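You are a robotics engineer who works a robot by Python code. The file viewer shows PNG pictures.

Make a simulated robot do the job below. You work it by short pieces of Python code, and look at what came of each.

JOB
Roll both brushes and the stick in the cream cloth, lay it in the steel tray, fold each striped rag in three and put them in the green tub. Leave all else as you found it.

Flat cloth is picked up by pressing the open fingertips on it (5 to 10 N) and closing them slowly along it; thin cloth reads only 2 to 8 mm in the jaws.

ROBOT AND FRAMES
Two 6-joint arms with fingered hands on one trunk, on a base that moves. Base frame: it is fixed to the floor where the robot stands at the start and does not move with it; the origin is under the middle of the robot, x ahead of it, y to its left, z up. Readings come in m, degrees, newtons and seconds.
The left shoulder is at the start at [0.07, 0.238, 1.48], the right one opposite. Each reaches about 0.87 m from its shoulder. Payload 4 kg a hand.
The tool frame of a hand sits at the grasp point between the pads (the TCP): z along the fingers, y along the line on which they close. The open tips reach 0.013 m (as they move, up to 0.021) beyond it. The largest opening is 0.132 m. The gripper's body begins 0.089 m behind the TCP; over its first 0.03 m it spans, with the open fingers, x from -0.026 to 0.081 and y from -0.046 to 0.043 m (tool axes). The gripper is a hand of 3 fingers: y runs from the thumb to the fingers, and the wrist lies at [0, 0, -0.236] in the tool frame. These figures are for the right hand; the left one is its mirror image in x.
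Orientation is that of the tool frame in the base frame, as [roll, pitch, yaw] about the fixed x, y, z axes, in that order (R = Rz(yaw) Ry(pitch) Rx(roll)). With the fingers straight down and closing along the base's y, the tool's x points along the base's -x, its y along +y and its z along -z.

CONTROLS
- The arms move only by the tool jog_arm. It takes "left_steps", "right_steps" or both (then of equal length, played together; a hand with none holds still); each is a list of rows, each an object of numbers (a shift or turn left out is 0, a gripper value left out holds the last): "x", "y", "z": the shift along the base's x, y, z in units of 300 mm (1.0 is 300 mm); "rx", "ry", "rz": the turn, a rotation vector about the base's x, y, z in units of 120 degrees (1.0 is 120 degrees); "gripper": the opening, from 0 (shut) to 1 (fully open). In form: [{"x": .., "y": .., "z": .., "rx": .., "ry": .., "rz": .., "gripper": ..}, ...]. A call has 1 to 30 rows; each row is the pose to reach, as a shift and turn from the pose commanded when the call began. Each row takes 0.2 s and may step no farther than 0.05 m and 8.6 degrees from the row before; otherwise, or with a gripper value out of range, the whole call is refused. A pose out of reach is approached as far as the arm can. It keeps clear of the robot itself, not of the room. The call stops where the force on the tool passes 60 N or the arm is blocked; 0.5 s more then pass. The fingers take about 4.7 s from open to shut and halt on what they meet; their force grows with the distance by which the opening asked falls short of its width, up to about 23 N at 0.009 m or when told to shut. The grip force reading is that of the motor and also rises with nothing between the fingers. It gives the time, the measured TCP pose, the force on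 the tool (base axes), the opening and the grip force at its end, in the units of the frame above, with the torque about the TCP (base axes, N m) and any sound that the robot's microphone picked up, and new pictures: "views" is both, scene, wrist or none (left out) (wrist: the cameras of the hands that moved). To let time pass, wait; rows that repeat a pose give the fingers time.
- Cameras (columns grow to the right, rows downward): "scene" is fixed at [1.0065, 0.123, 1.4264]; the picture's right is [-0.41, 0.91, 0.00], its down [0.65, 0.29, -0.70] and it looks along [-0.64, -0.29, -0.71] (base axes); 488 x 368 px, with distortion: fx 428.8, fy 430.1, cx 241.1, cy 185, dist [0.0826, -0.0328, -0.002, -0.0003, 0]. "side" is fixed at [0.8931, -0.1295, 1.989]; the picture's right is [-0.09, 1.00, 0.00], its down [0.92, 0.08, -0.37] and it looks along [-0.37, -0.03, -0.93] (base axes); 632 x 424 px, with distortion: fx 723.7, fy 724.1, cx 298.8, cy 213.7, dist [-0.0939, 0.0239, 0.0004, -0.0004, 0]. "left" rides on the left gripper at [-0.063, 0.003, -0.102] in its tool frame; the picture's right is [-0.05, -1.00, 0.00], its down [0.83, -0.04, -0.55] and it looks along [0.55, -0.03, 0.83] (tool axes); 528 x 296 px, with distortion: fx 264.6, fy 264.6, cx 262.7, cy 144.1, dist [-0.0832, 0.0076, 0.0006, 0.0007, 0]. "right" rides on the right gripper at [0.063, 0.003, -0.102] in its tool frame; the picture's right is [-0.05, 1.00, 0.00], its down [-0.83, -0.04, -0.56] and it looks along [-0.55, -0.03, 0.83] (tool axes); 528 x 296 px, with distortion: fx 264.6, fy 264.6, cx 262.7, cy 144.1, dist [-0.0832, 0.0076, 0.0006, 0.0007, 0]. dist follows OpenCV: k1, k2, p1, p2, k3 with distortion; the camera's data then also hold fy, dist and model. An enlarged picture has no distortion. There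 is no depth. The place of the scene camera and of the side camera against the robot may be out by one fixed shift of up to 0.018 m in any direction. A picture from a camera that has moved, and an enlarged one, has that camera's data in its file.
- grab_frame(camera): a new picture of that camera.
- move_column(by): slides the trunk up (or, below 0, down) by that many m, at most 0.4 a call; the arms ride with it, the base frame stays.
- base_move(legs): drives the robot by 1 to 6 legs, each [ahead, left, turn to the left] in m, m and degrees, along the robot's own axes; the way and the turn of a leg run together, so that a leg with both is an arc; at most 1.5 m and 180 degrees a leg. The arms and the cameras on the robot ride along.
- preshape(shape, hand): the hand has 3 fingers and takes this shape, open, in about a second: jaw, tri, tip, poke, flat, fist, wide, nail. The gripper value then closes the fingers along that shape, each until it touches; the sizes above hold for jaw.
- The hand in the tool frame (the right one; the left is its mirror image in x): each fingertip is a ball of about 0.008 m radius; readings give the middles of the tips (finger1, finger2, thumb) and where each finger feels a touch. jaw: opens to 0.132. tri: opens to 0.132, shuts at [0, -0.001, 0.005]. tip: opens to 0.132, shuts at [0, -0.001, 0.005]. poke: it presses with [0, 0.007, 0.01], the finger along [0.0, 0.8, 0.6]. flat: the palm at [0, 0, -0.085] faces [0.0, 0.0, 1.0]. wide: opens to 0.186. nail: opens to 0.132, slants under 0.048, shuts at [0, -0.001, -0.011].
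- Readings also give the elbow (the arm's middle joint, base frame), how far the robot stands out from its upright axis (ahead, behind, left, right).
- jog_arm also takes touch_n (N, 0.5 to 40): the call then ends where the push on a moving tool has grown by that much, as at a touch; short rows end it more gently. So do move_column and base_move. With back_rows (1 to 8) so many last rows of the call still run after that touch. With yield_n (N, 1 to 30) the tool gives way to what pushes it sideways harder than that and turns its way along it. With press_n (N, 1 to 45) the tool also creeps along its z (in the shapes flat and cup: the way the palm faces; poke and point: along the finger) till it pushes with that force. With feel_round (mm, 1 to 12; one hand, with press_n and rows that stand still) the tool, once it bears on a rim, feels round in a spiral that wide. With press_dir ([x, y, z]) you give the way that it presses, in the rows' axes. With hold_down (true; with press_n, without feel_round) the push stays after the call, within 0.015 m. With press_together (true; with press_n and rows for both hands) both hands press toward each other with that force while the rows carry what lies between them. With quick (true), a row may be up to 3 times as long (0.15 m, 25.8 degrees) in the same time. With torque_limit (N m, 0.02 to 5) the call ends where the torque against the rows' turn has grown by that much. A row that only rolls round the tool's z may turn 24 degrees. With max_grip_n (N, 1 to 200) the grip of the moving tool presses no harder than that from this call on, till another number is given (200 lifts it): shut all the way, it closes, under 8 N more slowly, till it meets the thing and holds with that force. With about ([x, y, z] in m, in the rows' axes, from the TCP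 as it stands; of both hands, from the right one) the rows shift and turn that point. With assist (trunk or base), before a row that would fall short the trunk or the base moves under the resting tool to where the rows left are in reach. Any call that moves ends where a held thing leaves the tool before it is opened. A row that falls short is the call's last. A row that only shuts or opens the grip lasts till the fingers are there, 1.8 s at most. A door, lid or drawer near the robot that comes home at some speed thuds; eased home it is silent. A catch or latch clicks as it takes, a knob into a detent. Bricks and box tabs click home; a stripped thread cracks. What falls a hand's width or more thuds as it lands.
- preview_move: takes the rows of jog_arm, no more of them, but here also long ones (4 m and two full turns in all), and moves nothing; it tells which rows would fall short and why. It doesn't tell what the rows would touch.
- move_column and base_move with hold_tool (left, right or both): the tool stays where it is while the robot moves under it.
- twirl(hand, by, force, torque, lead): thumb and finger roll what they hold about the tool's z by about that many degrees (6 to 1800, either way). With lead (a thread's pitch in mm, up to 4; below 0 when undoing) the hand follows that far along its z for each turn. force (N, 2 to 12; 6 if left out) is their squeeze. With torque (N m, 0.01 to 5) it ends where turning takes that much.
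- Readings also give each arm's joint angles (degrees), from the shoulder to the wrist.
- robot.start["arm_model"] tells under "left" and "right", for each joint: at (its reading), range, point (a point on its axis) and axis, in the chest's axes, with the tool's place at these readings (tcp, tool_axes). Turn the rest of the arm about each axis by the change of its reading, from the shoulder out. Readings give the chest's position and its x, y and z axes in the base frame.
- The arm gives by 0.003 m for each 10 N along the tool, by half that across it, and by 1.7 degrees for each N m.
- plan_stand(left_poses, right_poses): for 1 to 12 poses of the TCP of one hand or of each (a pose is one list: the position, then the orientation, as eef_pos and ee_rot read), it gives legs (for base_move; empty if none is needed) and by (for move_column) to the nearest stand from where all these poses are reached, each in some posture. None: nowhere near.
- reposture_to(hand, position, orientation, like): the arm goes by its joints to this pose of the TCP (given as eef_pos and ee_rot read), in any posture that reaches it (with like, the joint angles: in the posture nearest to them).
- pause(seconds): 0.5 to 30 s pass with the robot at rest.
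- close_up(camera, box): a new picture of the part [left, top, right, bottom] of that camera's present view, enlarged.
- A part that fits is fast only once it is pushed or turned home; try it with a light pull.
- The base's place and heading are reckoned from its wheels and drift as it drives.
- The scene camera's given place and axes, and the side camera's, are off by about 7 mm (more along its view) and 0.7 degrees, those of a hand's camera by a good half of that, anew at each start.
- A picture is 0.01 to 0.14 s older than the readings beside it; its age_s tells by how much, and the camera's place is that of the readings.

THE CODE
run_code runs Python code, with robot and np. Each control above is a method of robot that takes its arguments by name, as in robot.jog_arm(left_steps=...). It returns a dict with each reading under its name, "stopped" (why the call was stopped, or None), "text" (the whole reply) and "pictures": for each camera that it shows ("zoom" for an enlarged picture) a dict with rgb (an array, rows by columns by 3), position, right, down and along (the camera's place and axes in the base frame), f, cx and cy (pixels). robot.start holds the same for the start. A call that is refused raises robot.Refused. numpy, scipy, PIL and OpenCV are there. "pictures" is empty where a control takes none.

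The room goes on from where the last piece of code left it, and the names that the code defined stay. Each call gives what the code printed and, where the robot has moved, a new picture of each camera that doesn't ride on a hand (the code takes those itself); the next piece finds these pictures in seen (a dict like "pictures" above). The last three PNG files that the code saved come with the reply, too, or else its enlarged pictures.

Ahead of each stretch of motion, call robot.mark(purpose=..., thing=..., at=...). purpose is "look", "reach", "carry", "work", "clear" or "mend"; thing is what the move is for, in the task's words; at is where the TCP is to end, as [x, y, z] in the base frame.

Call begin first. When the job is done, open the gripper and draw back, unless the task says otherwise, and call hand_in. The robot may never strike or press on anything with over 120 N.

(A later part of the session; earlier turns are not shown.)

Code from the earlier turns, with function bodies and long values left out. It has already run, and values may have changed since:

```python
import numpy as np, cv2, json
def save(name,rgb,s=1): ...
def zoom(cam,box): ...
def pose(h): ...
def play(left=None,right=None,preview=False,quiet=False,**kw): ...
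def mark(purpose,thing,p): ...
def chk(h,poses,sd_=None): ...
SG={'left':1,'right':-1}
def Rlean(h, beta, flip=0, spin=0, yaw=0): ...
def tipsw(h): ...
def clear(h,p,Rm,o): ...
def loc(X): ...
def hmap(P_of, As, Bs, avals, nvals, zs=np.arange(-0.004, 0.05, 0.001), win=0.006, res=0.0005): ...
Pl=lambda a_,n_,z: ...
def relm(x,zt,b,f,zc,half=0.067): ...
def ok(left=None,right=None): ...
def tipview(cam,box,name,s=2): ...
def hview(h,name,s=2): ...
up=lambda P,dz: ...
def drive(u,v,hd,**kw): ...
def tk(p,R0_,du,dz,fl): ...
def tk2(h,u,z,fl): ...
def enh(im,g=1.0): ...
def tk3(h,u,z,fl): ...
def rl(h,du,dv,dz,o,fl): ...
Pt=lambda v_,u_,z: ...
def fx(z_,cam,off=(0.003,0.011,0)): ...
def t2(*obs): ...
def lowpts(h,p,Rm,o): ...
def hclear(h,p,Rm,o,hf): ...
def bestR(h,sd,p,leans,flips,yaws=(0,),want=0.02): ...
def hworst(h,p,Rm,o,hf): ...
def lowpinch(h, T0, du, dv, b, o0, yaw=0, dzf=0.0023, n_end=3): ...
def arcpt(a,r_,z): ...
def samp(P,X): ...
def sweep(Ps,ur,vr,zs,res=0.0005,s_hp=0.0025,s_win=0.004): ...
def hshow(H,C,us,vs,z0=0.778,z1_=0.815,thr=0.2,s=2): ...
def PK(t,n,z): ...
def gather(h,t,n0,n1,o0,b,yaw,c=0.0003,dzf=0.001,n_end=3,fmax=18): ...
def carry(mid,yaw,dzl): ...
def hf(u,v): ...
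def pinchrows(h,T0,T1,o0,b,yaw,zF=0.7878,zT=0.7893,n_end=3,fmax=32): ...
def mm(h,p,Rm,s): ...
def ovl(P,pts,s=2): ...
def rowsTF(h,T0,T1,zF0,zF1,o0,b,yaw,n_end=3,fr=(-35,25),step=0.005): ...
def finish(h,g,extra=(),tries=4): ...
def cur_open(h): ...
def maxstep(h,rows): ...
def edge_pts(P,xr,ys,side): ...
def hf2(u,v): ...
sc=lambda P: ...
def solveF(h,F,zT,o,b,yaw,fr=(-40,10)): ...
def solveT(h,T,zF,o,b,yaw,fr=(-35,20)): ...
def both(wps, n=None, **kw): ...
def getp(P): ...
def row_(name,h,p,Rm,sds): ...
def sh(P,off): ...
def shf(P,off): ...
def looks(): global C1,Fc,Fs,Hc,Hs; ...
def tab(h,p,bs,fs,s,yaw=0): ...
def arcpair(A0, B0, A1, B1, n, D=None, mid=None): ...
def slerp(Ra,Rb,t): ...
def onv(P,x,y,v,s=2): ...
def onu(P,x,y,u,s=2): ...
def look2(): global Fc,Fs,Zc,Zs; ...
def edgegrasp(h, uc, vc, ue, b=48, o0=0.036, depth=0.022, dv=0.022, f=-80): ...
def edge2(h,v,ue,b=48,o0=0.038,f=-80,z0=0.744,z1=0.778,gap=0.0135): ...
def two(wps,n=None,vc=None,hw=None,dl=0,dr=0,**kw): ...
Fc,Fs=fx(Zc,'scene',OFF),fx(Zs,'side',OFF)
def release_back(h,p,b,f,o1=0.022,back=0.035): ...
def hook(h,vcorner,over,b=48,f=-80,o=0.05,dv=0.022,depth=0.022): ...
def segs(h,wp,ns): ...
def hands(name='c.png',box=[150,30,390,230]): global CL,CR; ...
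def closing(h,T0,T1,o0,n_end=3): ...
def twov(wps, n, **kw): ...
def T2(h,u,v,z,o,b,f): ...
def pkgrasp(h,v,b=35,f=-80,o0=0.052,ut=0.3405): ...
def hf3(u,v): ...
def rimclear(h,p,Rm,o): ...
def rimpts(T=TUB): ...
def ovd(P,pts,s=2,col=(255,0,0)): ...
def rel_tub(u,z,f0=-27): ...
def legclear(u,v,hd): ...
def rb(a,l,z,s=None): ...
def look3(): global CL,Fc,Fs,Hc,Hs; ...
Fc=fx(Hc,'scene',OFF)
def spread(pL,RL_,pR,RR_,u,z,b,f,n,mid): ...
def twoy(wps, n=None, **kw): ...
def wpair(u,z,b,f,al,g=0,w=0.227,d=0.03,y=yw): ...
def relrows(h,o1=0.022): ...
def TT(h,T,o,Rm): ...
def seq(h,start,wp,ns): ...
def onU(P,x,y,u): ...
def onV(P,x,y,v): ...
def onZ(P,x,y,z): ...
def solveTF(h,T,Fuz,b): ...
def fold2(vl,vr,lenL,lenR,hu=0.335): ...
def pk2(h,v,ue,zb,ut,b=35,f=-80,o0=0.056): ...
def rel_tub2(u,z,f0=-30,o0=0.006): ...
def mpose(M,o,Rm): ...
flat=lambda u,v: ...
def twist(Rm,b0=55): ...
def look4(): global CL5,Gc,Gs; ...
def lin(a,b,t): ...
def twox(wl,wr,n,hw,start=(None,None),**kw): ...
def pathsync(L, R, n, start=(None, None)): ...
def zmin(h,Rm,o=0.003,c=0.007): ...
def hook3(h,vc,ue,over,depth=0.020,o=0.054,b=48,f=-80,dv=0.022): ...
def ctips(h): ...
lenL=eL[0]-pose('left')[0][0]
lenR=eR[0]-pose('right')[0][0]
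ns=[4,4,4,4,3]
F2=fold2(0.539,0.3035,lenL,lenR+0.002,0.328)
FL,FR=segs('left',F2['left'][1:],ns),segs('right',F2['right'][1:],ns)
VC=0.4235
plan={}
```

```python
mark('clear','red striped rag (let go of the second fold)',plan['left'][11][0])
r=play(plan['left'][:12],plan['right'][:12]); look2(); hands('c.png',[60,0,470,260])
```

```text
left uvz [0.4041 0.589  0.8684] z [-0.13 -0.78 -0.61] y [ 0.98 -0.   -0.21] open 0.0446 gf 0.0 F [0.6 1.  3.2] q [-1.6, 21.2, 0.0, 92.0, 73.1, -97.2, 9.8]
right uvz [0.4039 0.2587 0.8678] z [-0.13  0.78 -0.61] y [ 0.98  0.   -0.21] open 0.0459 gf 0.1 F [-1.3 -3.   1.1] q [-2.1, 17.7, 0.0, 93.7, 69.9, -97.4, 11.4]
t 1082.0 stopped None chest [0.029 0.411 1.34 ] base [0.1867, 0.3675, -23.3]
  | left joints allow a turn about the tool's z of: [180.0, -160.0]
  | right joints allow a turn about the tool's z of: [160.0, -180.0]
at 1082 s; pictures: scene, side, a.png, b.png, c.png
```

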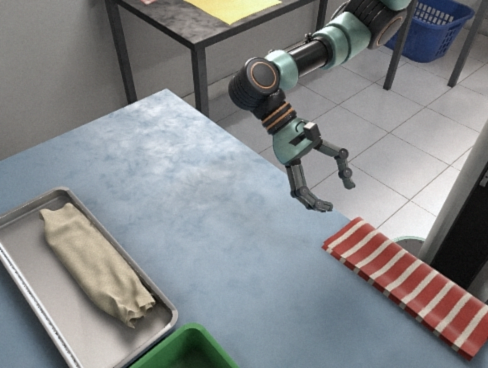

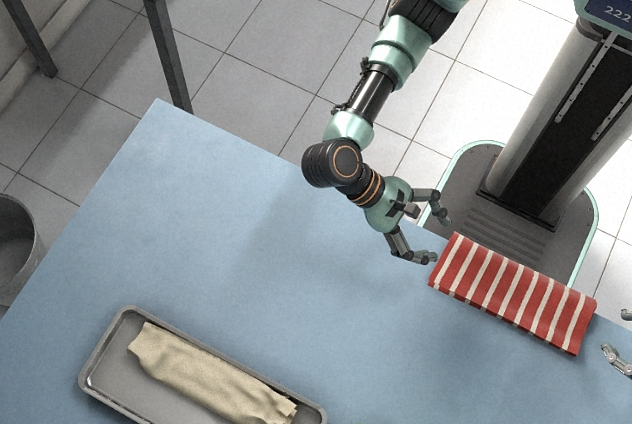

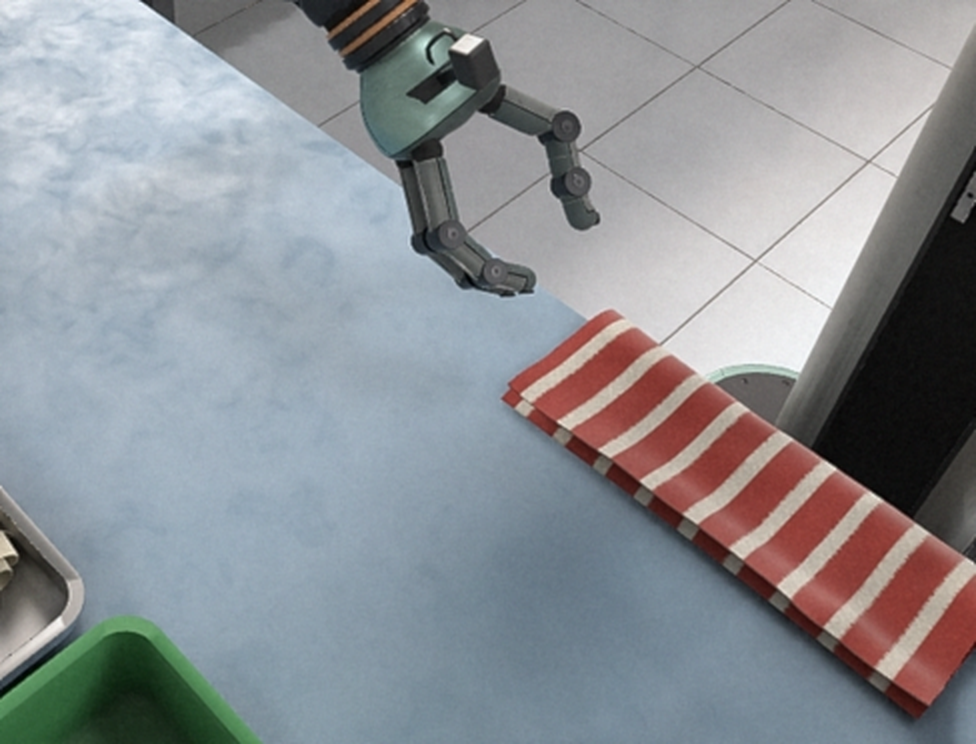

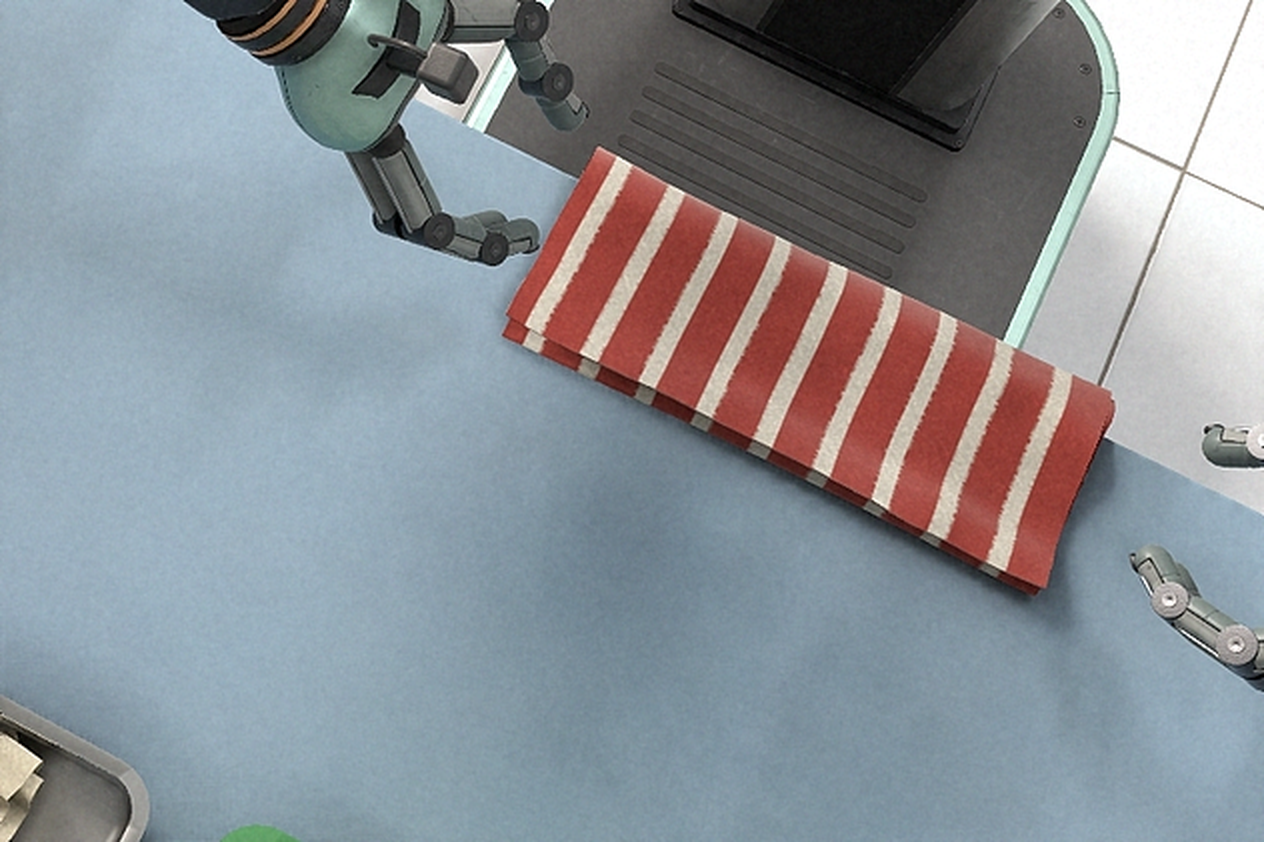

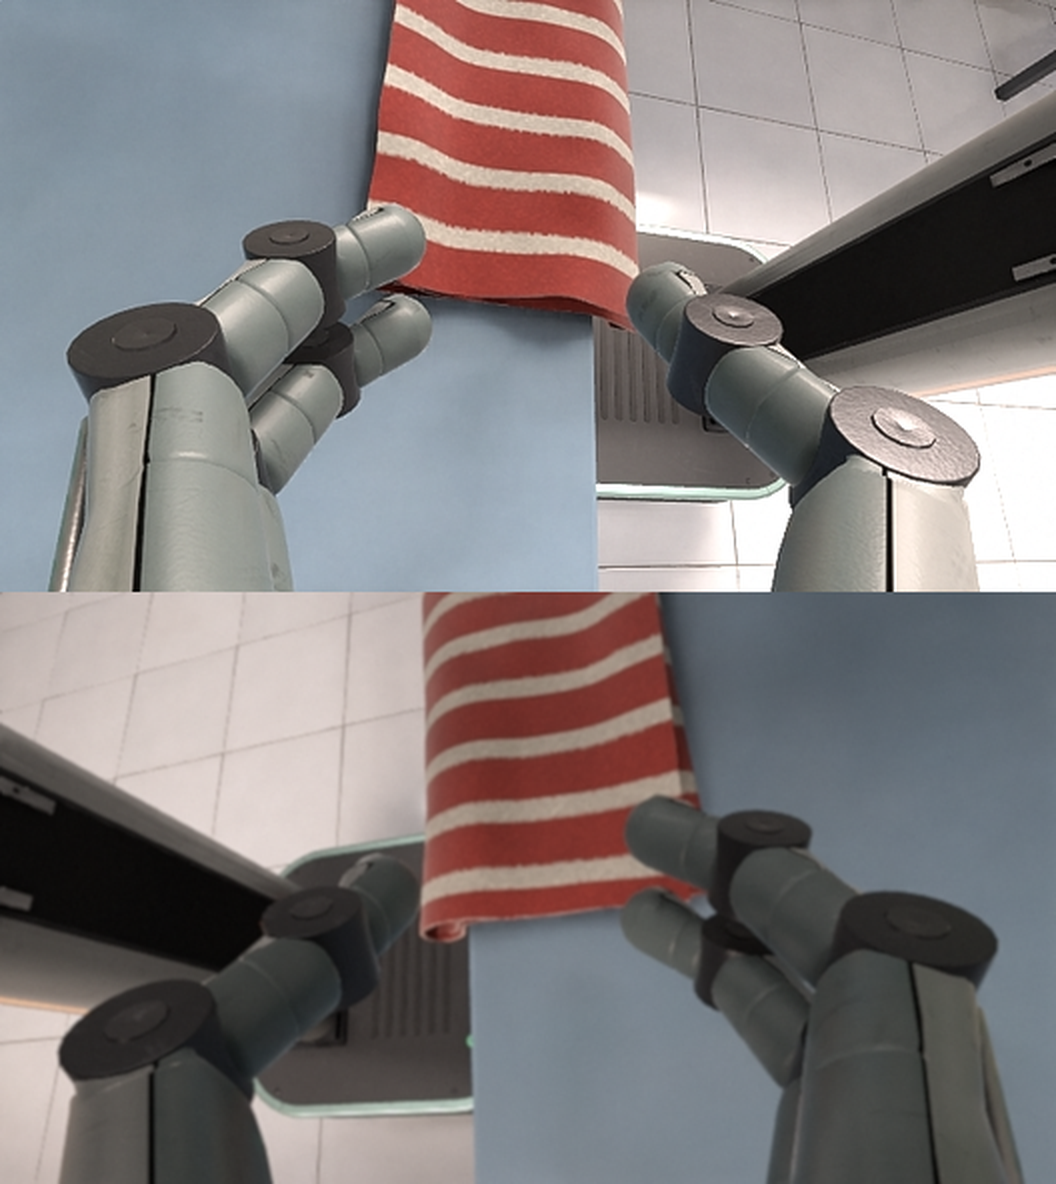

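```python
mark('reach','folded red striped rag',plan['left'][-1][0])
r=play(plan['left'][12:],plan['right'][12:]); look2()
CLf=zoom('left',[100,0,440,296]);CRf=zoom('right',[100,0,440,296]); save('c.png',np.vstack([CLf['rgb'],CRf['rgb']]),2)
```

```text
left uvz [0.3063 0.5247 0.7764] z [ 0.8  -0.59 -0.14] y [ 0.17 -0.    0.98] open 0.0549 gf 0.1 F [ 2.6 -0.5  2.9] q [-36.6, 2.0, 0.0, 78.5, 131.8, -50.7, -142.8]
right uvz [0.3067 0.3223 0.777 ] z [ 0.8   0.59 -0.14] y [ 0.18 -0.    0.98] open 0.0558 gf 0.0 F [-2.3 -1.2 -1. ] q [-36.8, -1.4, 0.0, 78.6, 129.4, -50.1, -143.5]
t 1086.0 stopped None chest [0.027 0.411 1.34 ] base [0.1867, 0.3675, -23.3]
  | left joints allow a turn about the tool's z of: [30.0, -310.0]
  | right joints allow a turn about the tool's z of: [310.0, -20.0]
at 1086 s; pictures: scene, side, a.png, b.png, c.png
```

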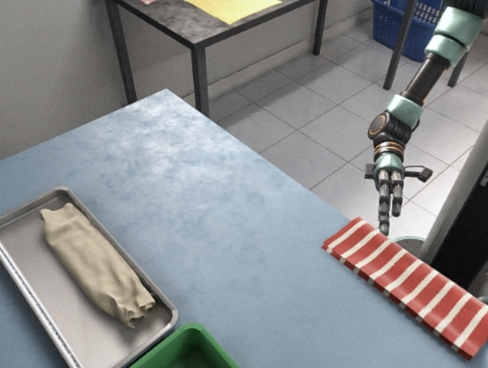

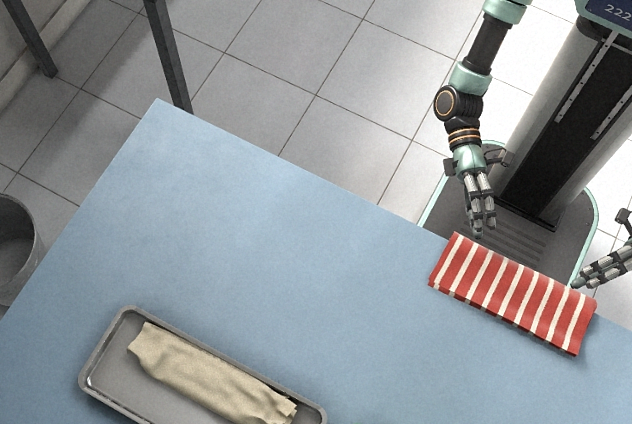

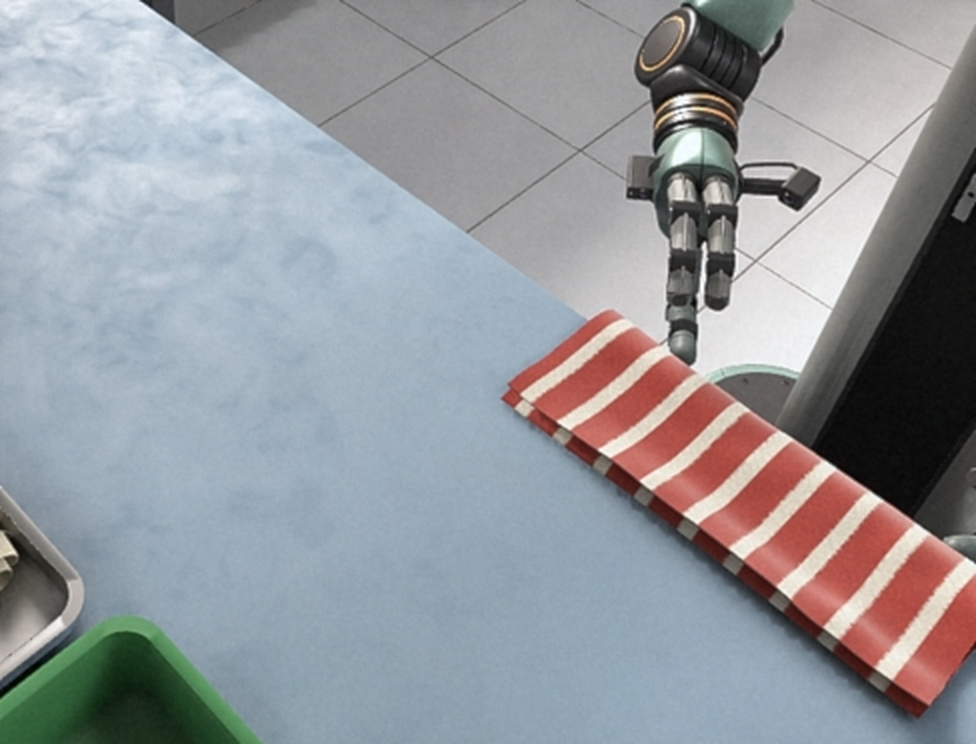

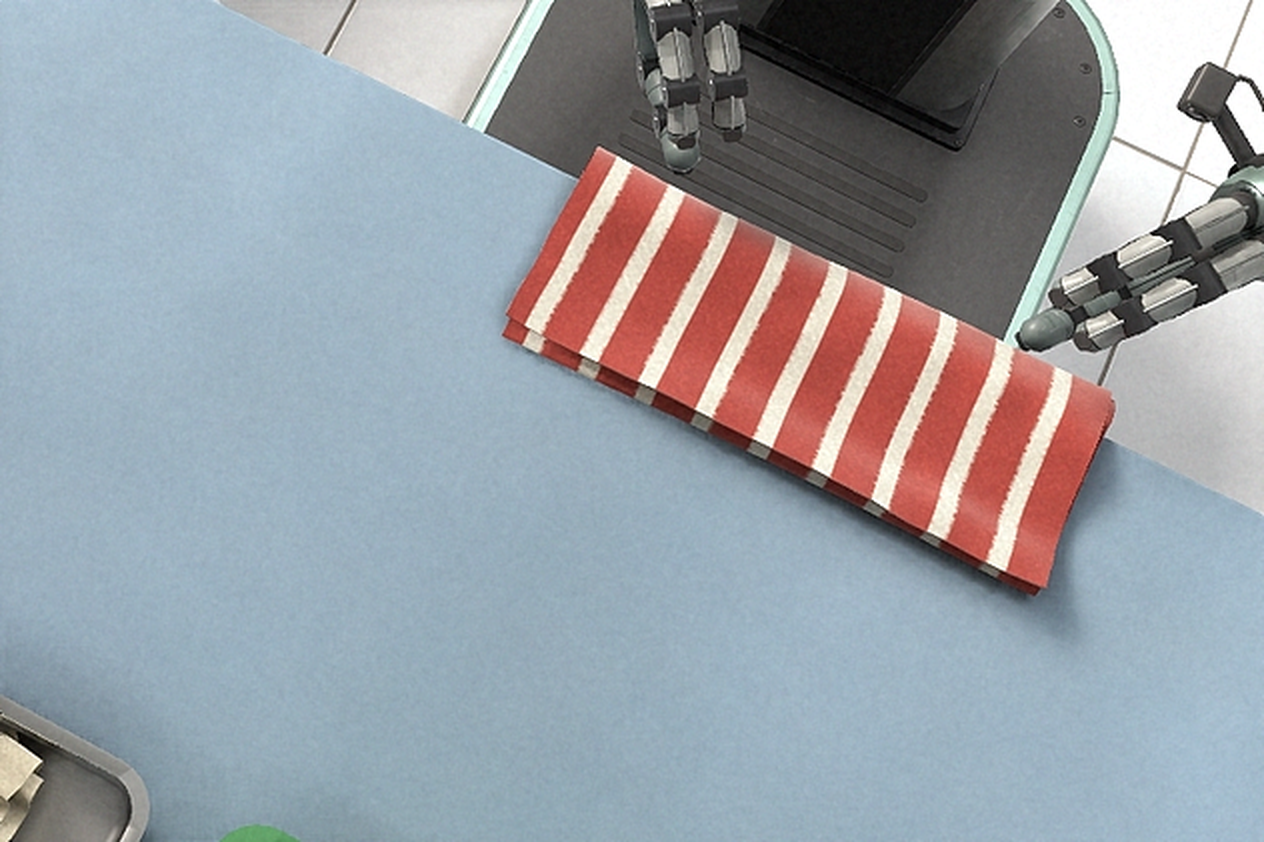

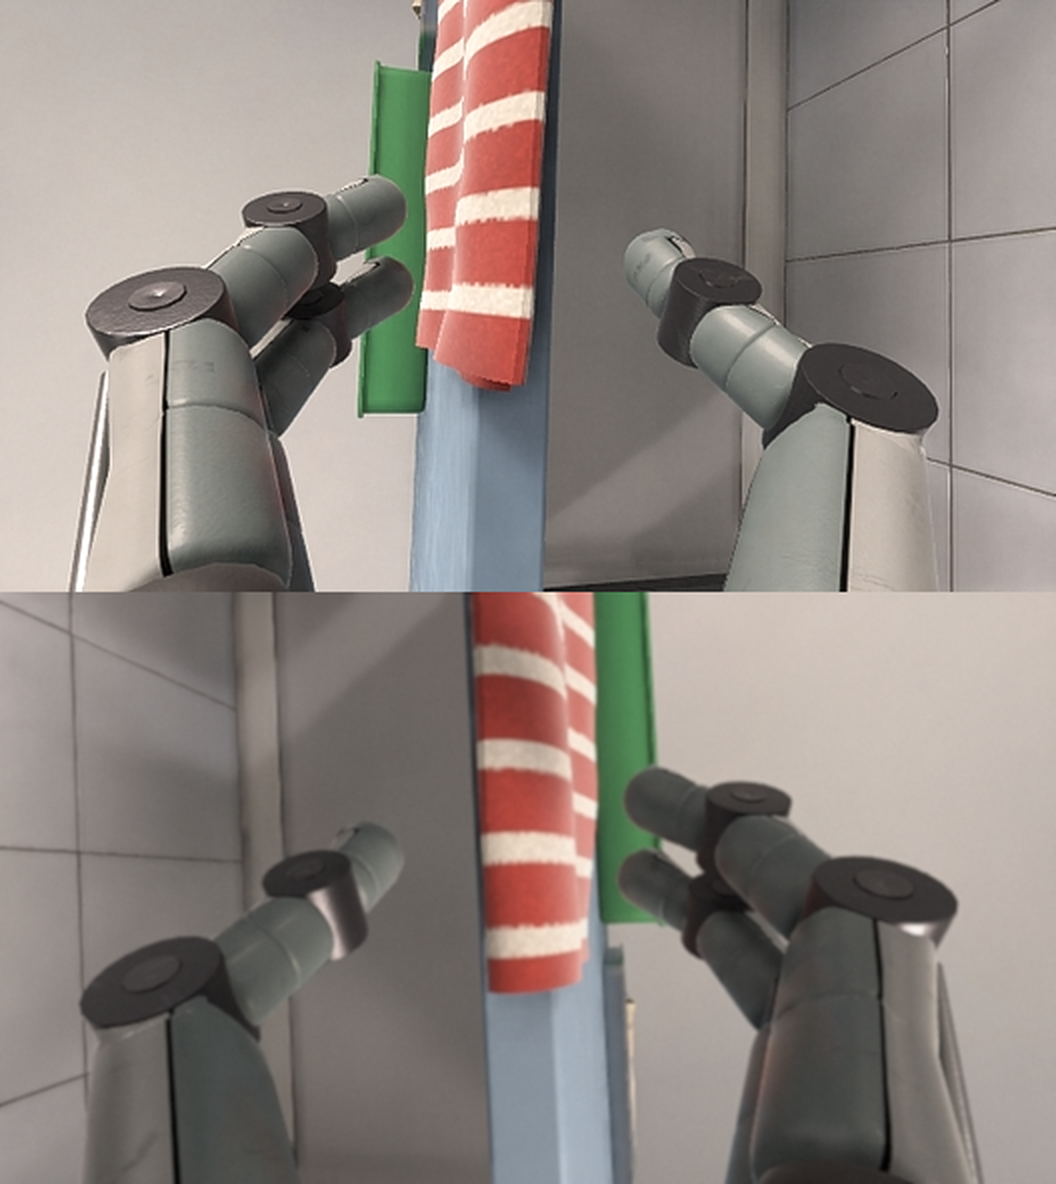

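```python
for p in[(526,380),(532,300),(541,205),(546,110)]: print('L low',onU(CLf,*p,0.337))
for p in[(490,988),(484,850),(478,760),(475,660)]: print('R low',onU(CRf,p[0],p[1]-592,0.337))
print('slab under',onU(CLf,546,400,0.353),onU(CLf,552,200,0.353),onU(CRf,484,900-592,0.357),onU(CRf,472,700-592,0.357))
print('near silhouettes',onZ(Fs,598,146,0.78),onZ(Fs,678,188,0.78),onZ(Fs,838,263,0.78),onZ(Fs,1008,343,0.775),onZ(Fs,1113,395,0.775))
print(t2((Fs,1113,395),(CLf,506,390)), t2((Fs,598,146),(CRf,530,993-592)))
```

```text
L low [0.337  0.5564 0.7642]
L low [0.337  0.5317 0.7632]
L low [0.337  0.502  0.7615]
L low [0.337  0.4718 0.761 ]
R low [0.337  0.2864 0.7615]
R low [0.337  0.3289 0.7614]
R low [0.337  0.3572 0.7606]
R low [0.337  0.3891 0.761 ]
slab under [0.353  0.5656 0.753 ] [0.353  0.4965 0.7534] [0.357  0.3135 0.7553] [0.357  0.385  0.7539]
near silhouettes [0.3363 0.2863 0.78  ] [0.3379 0.3307 0.78  ] [0.3365 0.4161 0.78  ] [0.333  0.5057 0.775 ] [0.3335 0.5601 0.775 ]
(array([0.3323, 0.5597, 0.7716]), array([0.0011, 0.0011])) (array([0.3338, 0.2859, 0.7745]), array([0.0005, 0.0005]))
at 1086 s; pictures: none, as the robot has not moved
```

```python
PK={h:pk2(h,VC+SG[h]*0.097,ue,0.762,ut) for h,ue,ut in(('left',0.352,0.338),('right',0.356,0.3405))}
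for h,ue in(('left',0.352),('right',0.356)):
    A,B=PK[h]; print(h,chk(h,A+B),[round(clear(h,np.array(p)+[0.361-ue,0,0],Rm_,g*.132)*1000) for p,Rm_,g in A+B])
mark('reach','folded red striped rag',PK['left'][1][-1][0])
r=play(PK['left'][0],PK['right'][0]); hands('c.png',[150,20,400,220]); look2(); print(tipsw('left').round(4),tipsw('right').round(4))
```

```text
left (0.065, 'abd', 4) [25, 12, 8, 4, 1, 1, 1, 2, 4, 3, 3, 3, 3, 3, 3, 3, 3, 3, 3, 3]
right (0.045, 'abd', 4) [29, 16, 11, 6, 1, 1, 1, 2, 4, 4, 5, 5, 5, 5, 5, 5, 5, 5, 5, 5]
left uvz [0.3394 0.5228 0.7885] z [ 0.81 -0.57 -0.14] y [ 0.17 -0.    0.98] open 0.0325 gf 0.1 F [ 2.6 -0.1  2.8] q [-34.7, 1.4, 0.0, 81.7, 128.7, -46.9, -138.2]
right uvz [0.3415 0.3241 0.7884] z [ 0.81  0.58 -0.14] y [0.17 0.   0.99] open 0.0338 gf 0.1 F [-2.2 -1.  -1.1] q [-34.5, -2.1, 0.0, 81.4, 126.3, -46.5, -139.2]
t 1089.1 stopped None chest [0.027 0.411 1.34 ] base [0.1867, 0.3675, -23.3]
  | left joints allow a turn about the tool's z of: [30.0, -310.0]
  | right joints allow a turn about the tool's z of: [310.0, -30.0]
[[0.3403 0.5106 0.8129]
 [0.3536 0.5298 0.8091]
 [0.3383 0.5214 0.7659]] [[0.3423 0.3368 0.8138]
 [0.3568 0.3176 0.8107]
 [0.3404 0.3265 0.7644]]
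at 1089 s; pictures: scene, side, c.png, a.png, b.png
```

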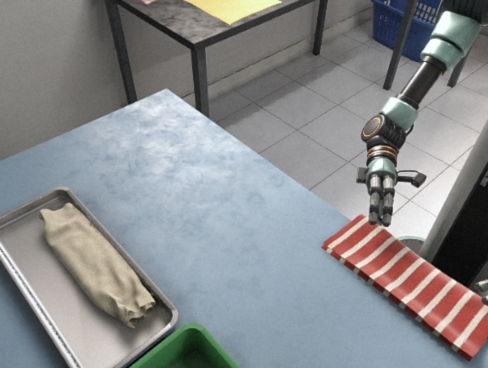

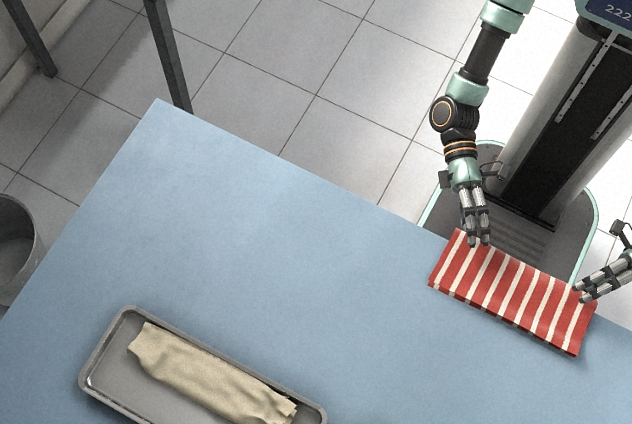

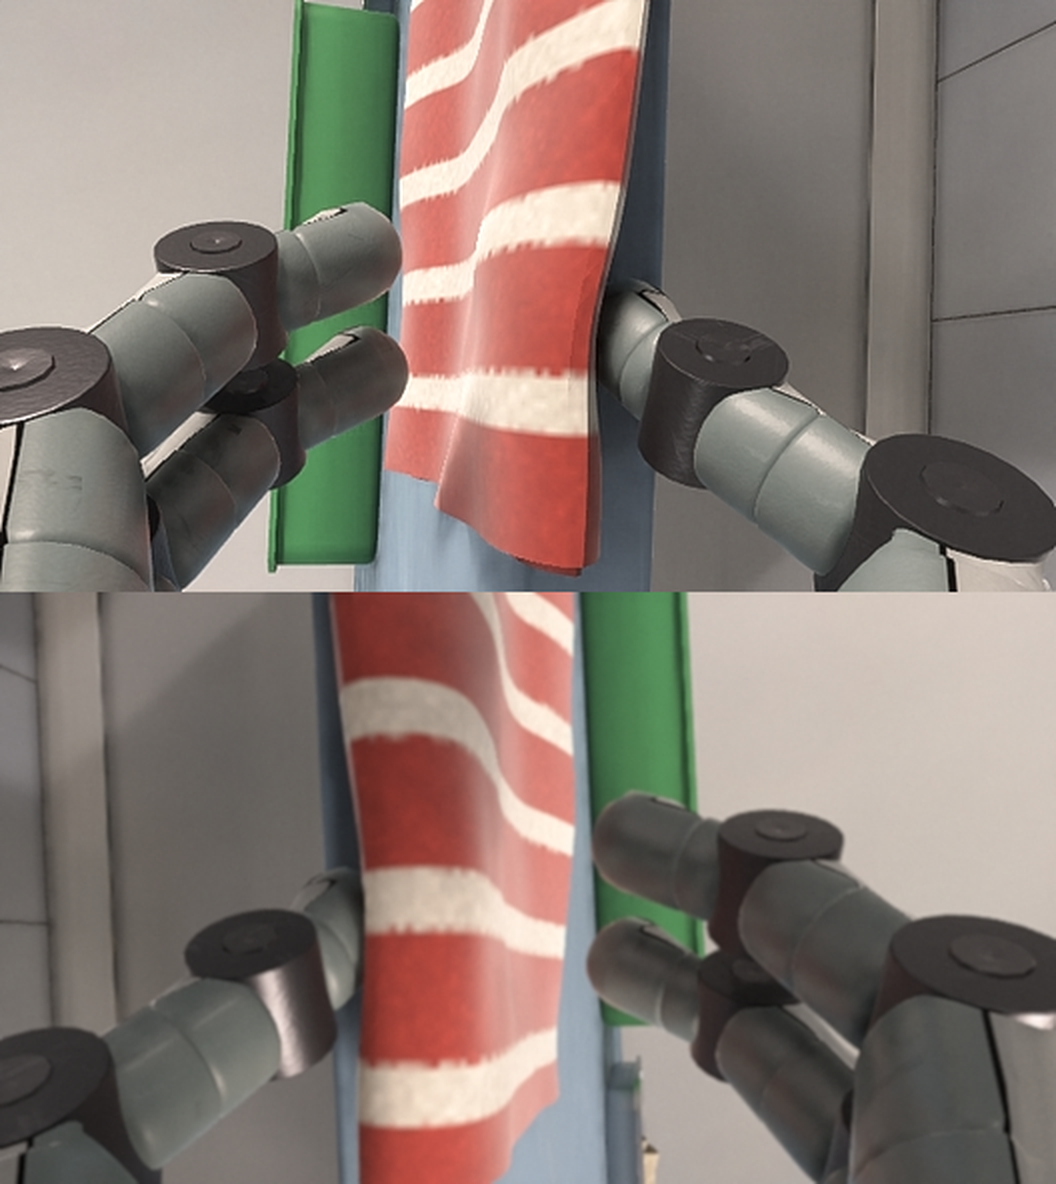

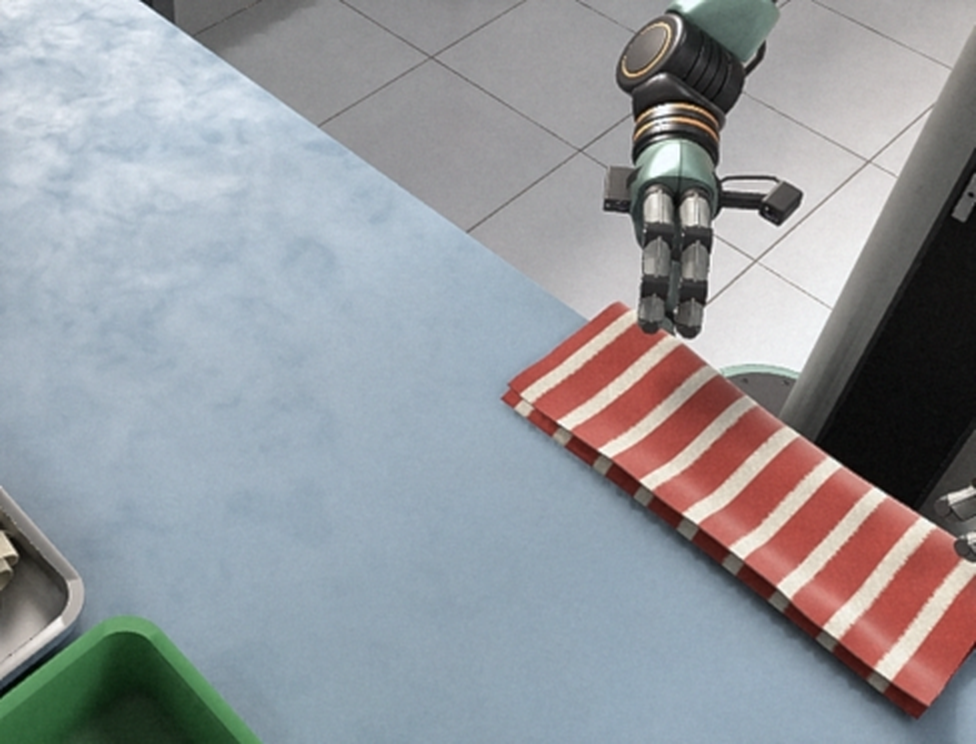

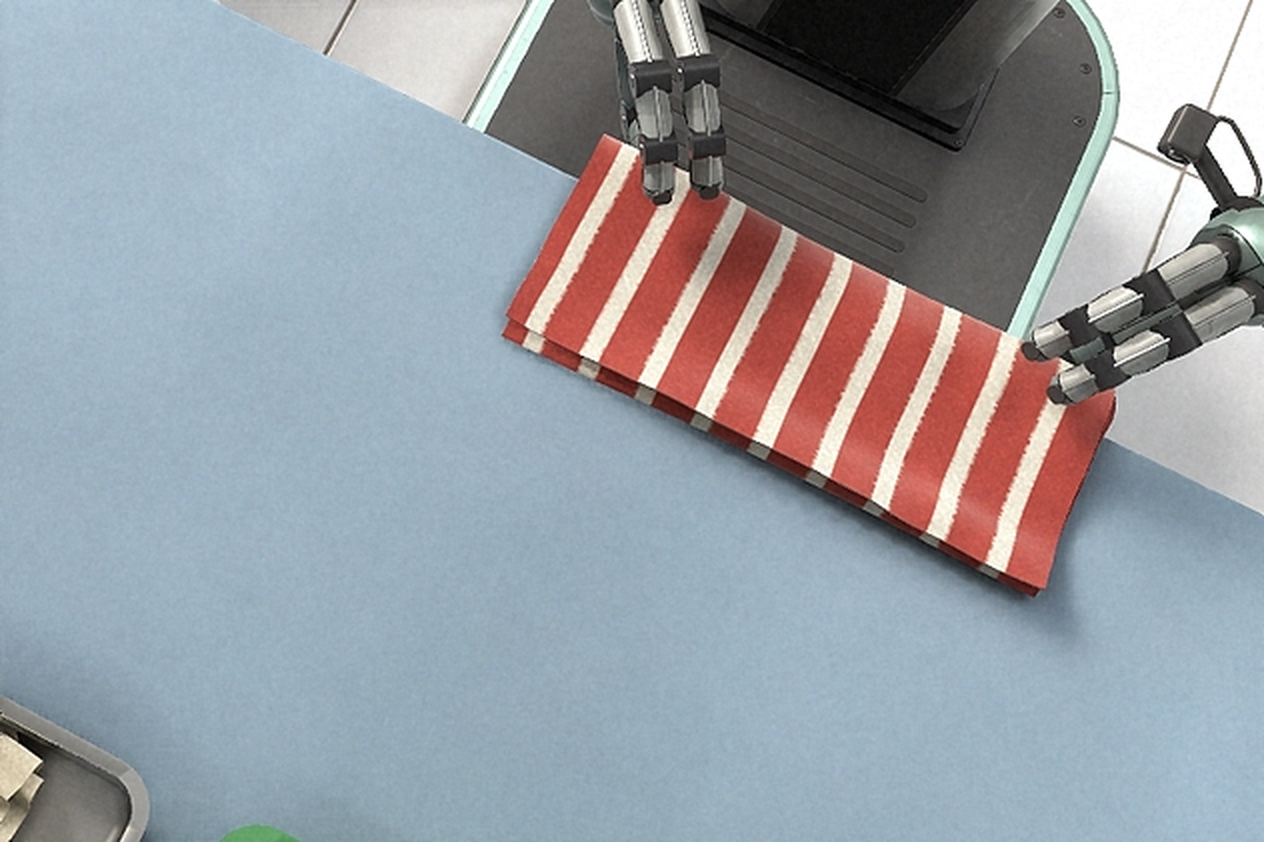

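```python
r=play(PK['left'][1],PK['right'][1]); hands('c.png',[150,20,400,220]); look2(); print(tipsw('left').round(4),tipsw('right').round(4))
```

```text
left uvz [0.3365 0.5225 0.7885] z [ 0.81 -0.57 -0.14] y [ 0.17 -0.    0.99] open 0.0074 gf 15.9 F [ 2.4 -0.6  3.7] q [-35.0, 1.3, 0.0, 81.7, 129.0, -47.1, -138.6]
right uvz [0.339  0.324  0.7887] z [ 0.81  0.58 -0.14] y [0.17 0.   0.99] open 0.0071 gf 15.9 F [-2.1 -0.4 -1.1] q [-34.8, -2.0, 0.0, 81.5, 126.6, -46.7, -139.5]
t 1092.5 stopped None chest [0.027 0.411 1.34 ] base [0.1867, 0.3675, -23.3]
  | left joints allow a turn about the tool's z of: [30.0, -310.0]
  | right joints allow a turn about the tool's z of: [310.0, -30.0]
[[0.3346 0.5096 0.7984]
 [0.3476 0.5306 0.7958]
 [0.3368 0.5208 0.7793]] [[0.3372 0.3355 0.7991]
 [0.3504 0.3158 0.7949]
 [0.3393 0.3252 0.782 ]]
at 1093 s; pictures: scene, side, c.png, a.png, b.png
```

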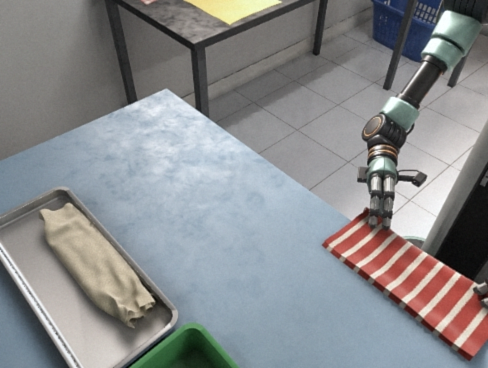

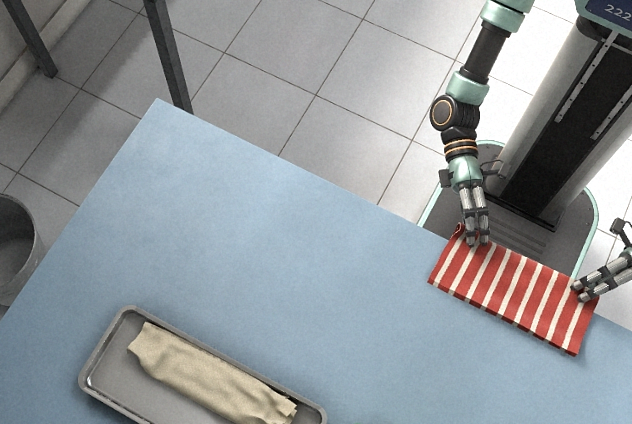

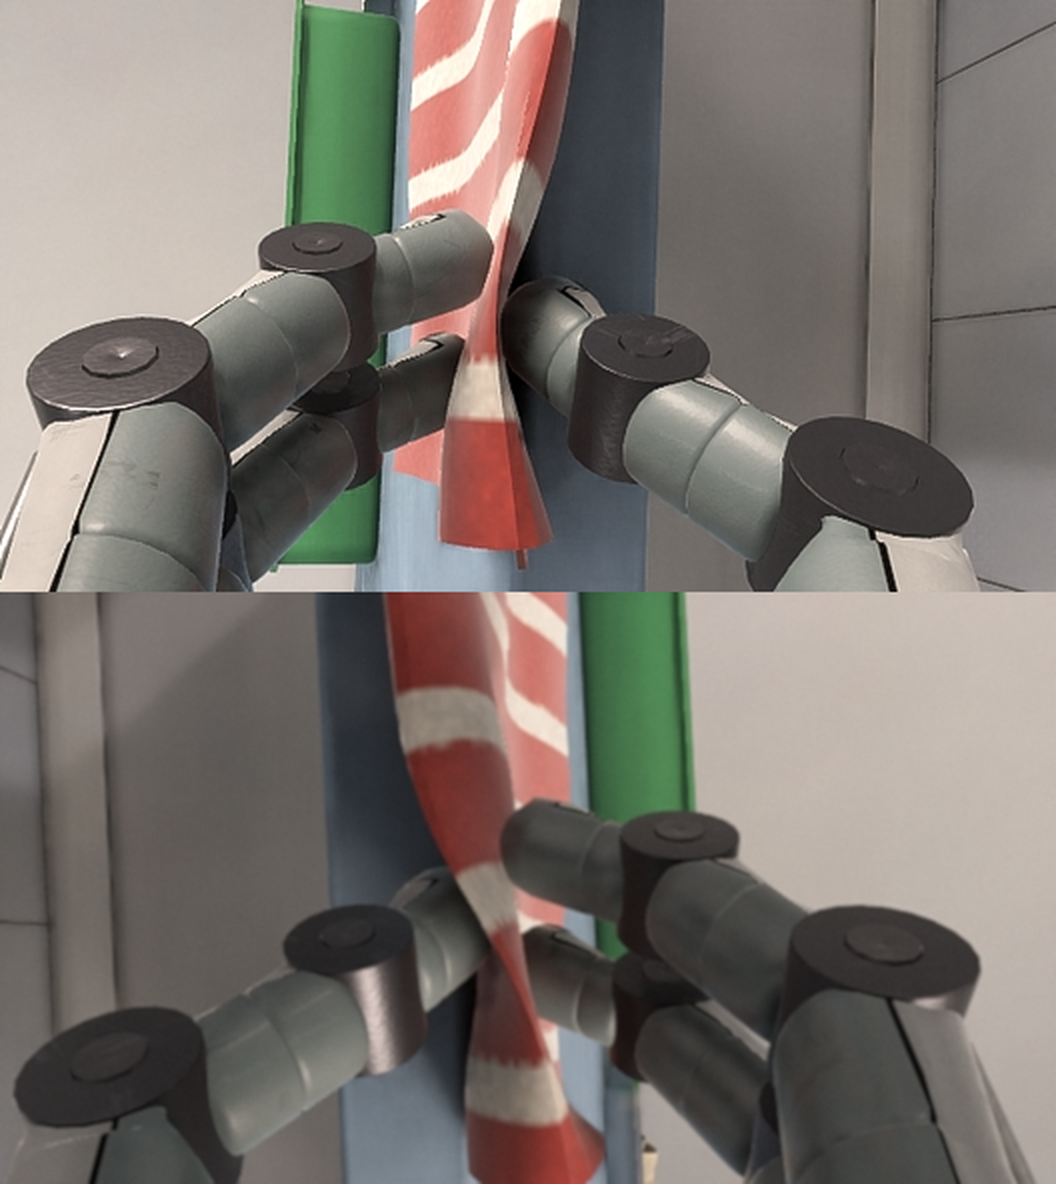

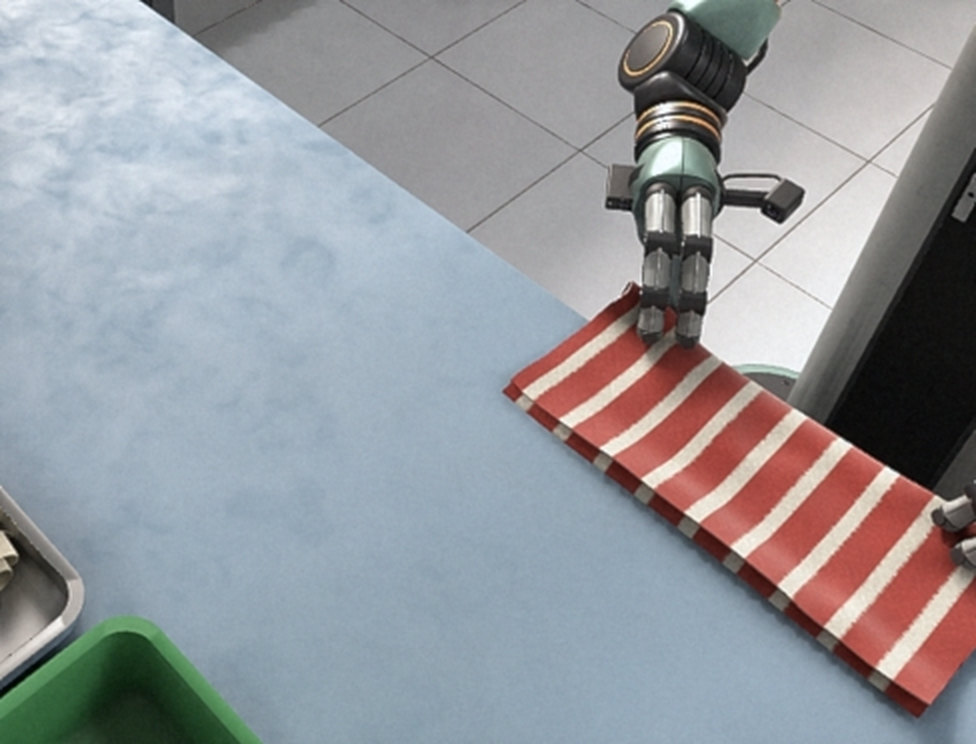

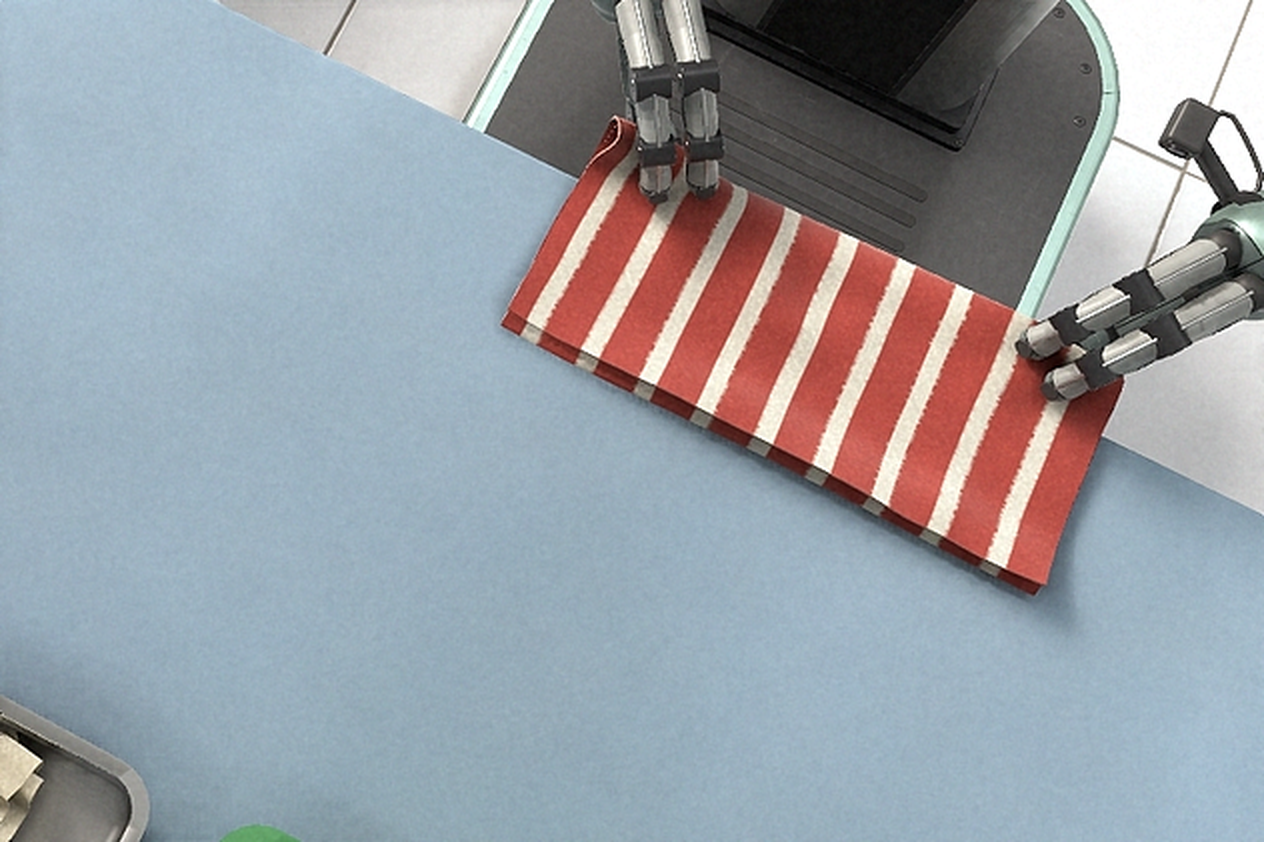

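```python
VC=0.4233;HW=0.0988
LL,RR=two([(0.336,0.80,35,-80,0),(0.34,0.86,38,-78,0),(0.39,0.94,42,-72,0),(0.50,0.99,42,-66,0)],13)
print(chk('left',LL),chk('right',RR))
mark('carry','folded red striped rag',LL[-1][0])
r=play(LL,RR)
Za=zoom('side',[400,170,632,424]); Zb=zoom('scene',[280,100,488,368]); hands('c.png',[120,0,430,296])
save('a.png',Za['rgb'],2); save('b.png',Zb['rgb'],2)
```

```text
(0.04, 'ring', 9) (0.04, 'ring', 9)
left uvz [0.5006 0.522  0.9907] z [ 0.68 -0.67 -0.3 ] y [0.41 0.   0.91] open 0.0074 gf 15.7 F [ 2.1 -0.6  2.7] q [-18.4, 9.3, 0.0, 119.9, 63.8, -48.9, -40.4]
right uvz [0.5009 0.3247 0.9891] z [ 0.68  0.66 -0.31] y [0.41 0.   0.91] open 0.0059 gf 15.8 F [-1.8 -1.  -0.7] q [-18.8, 2.0, 0.0, 120.6, 57.5, -51.6, -41.6]
t 1096.3 stopped None chest [0.029 0.411 1.34 ] base [0.1867, 0.3675, -23.3]
  | left joints allow a turn about the tool's z of: [130.0, -210.0]
  | right joints allow a turn about the tool's z of: [210.0, -130.0]
at 1096 s; pictures: scene, side, c.png, a.png, b.png
```

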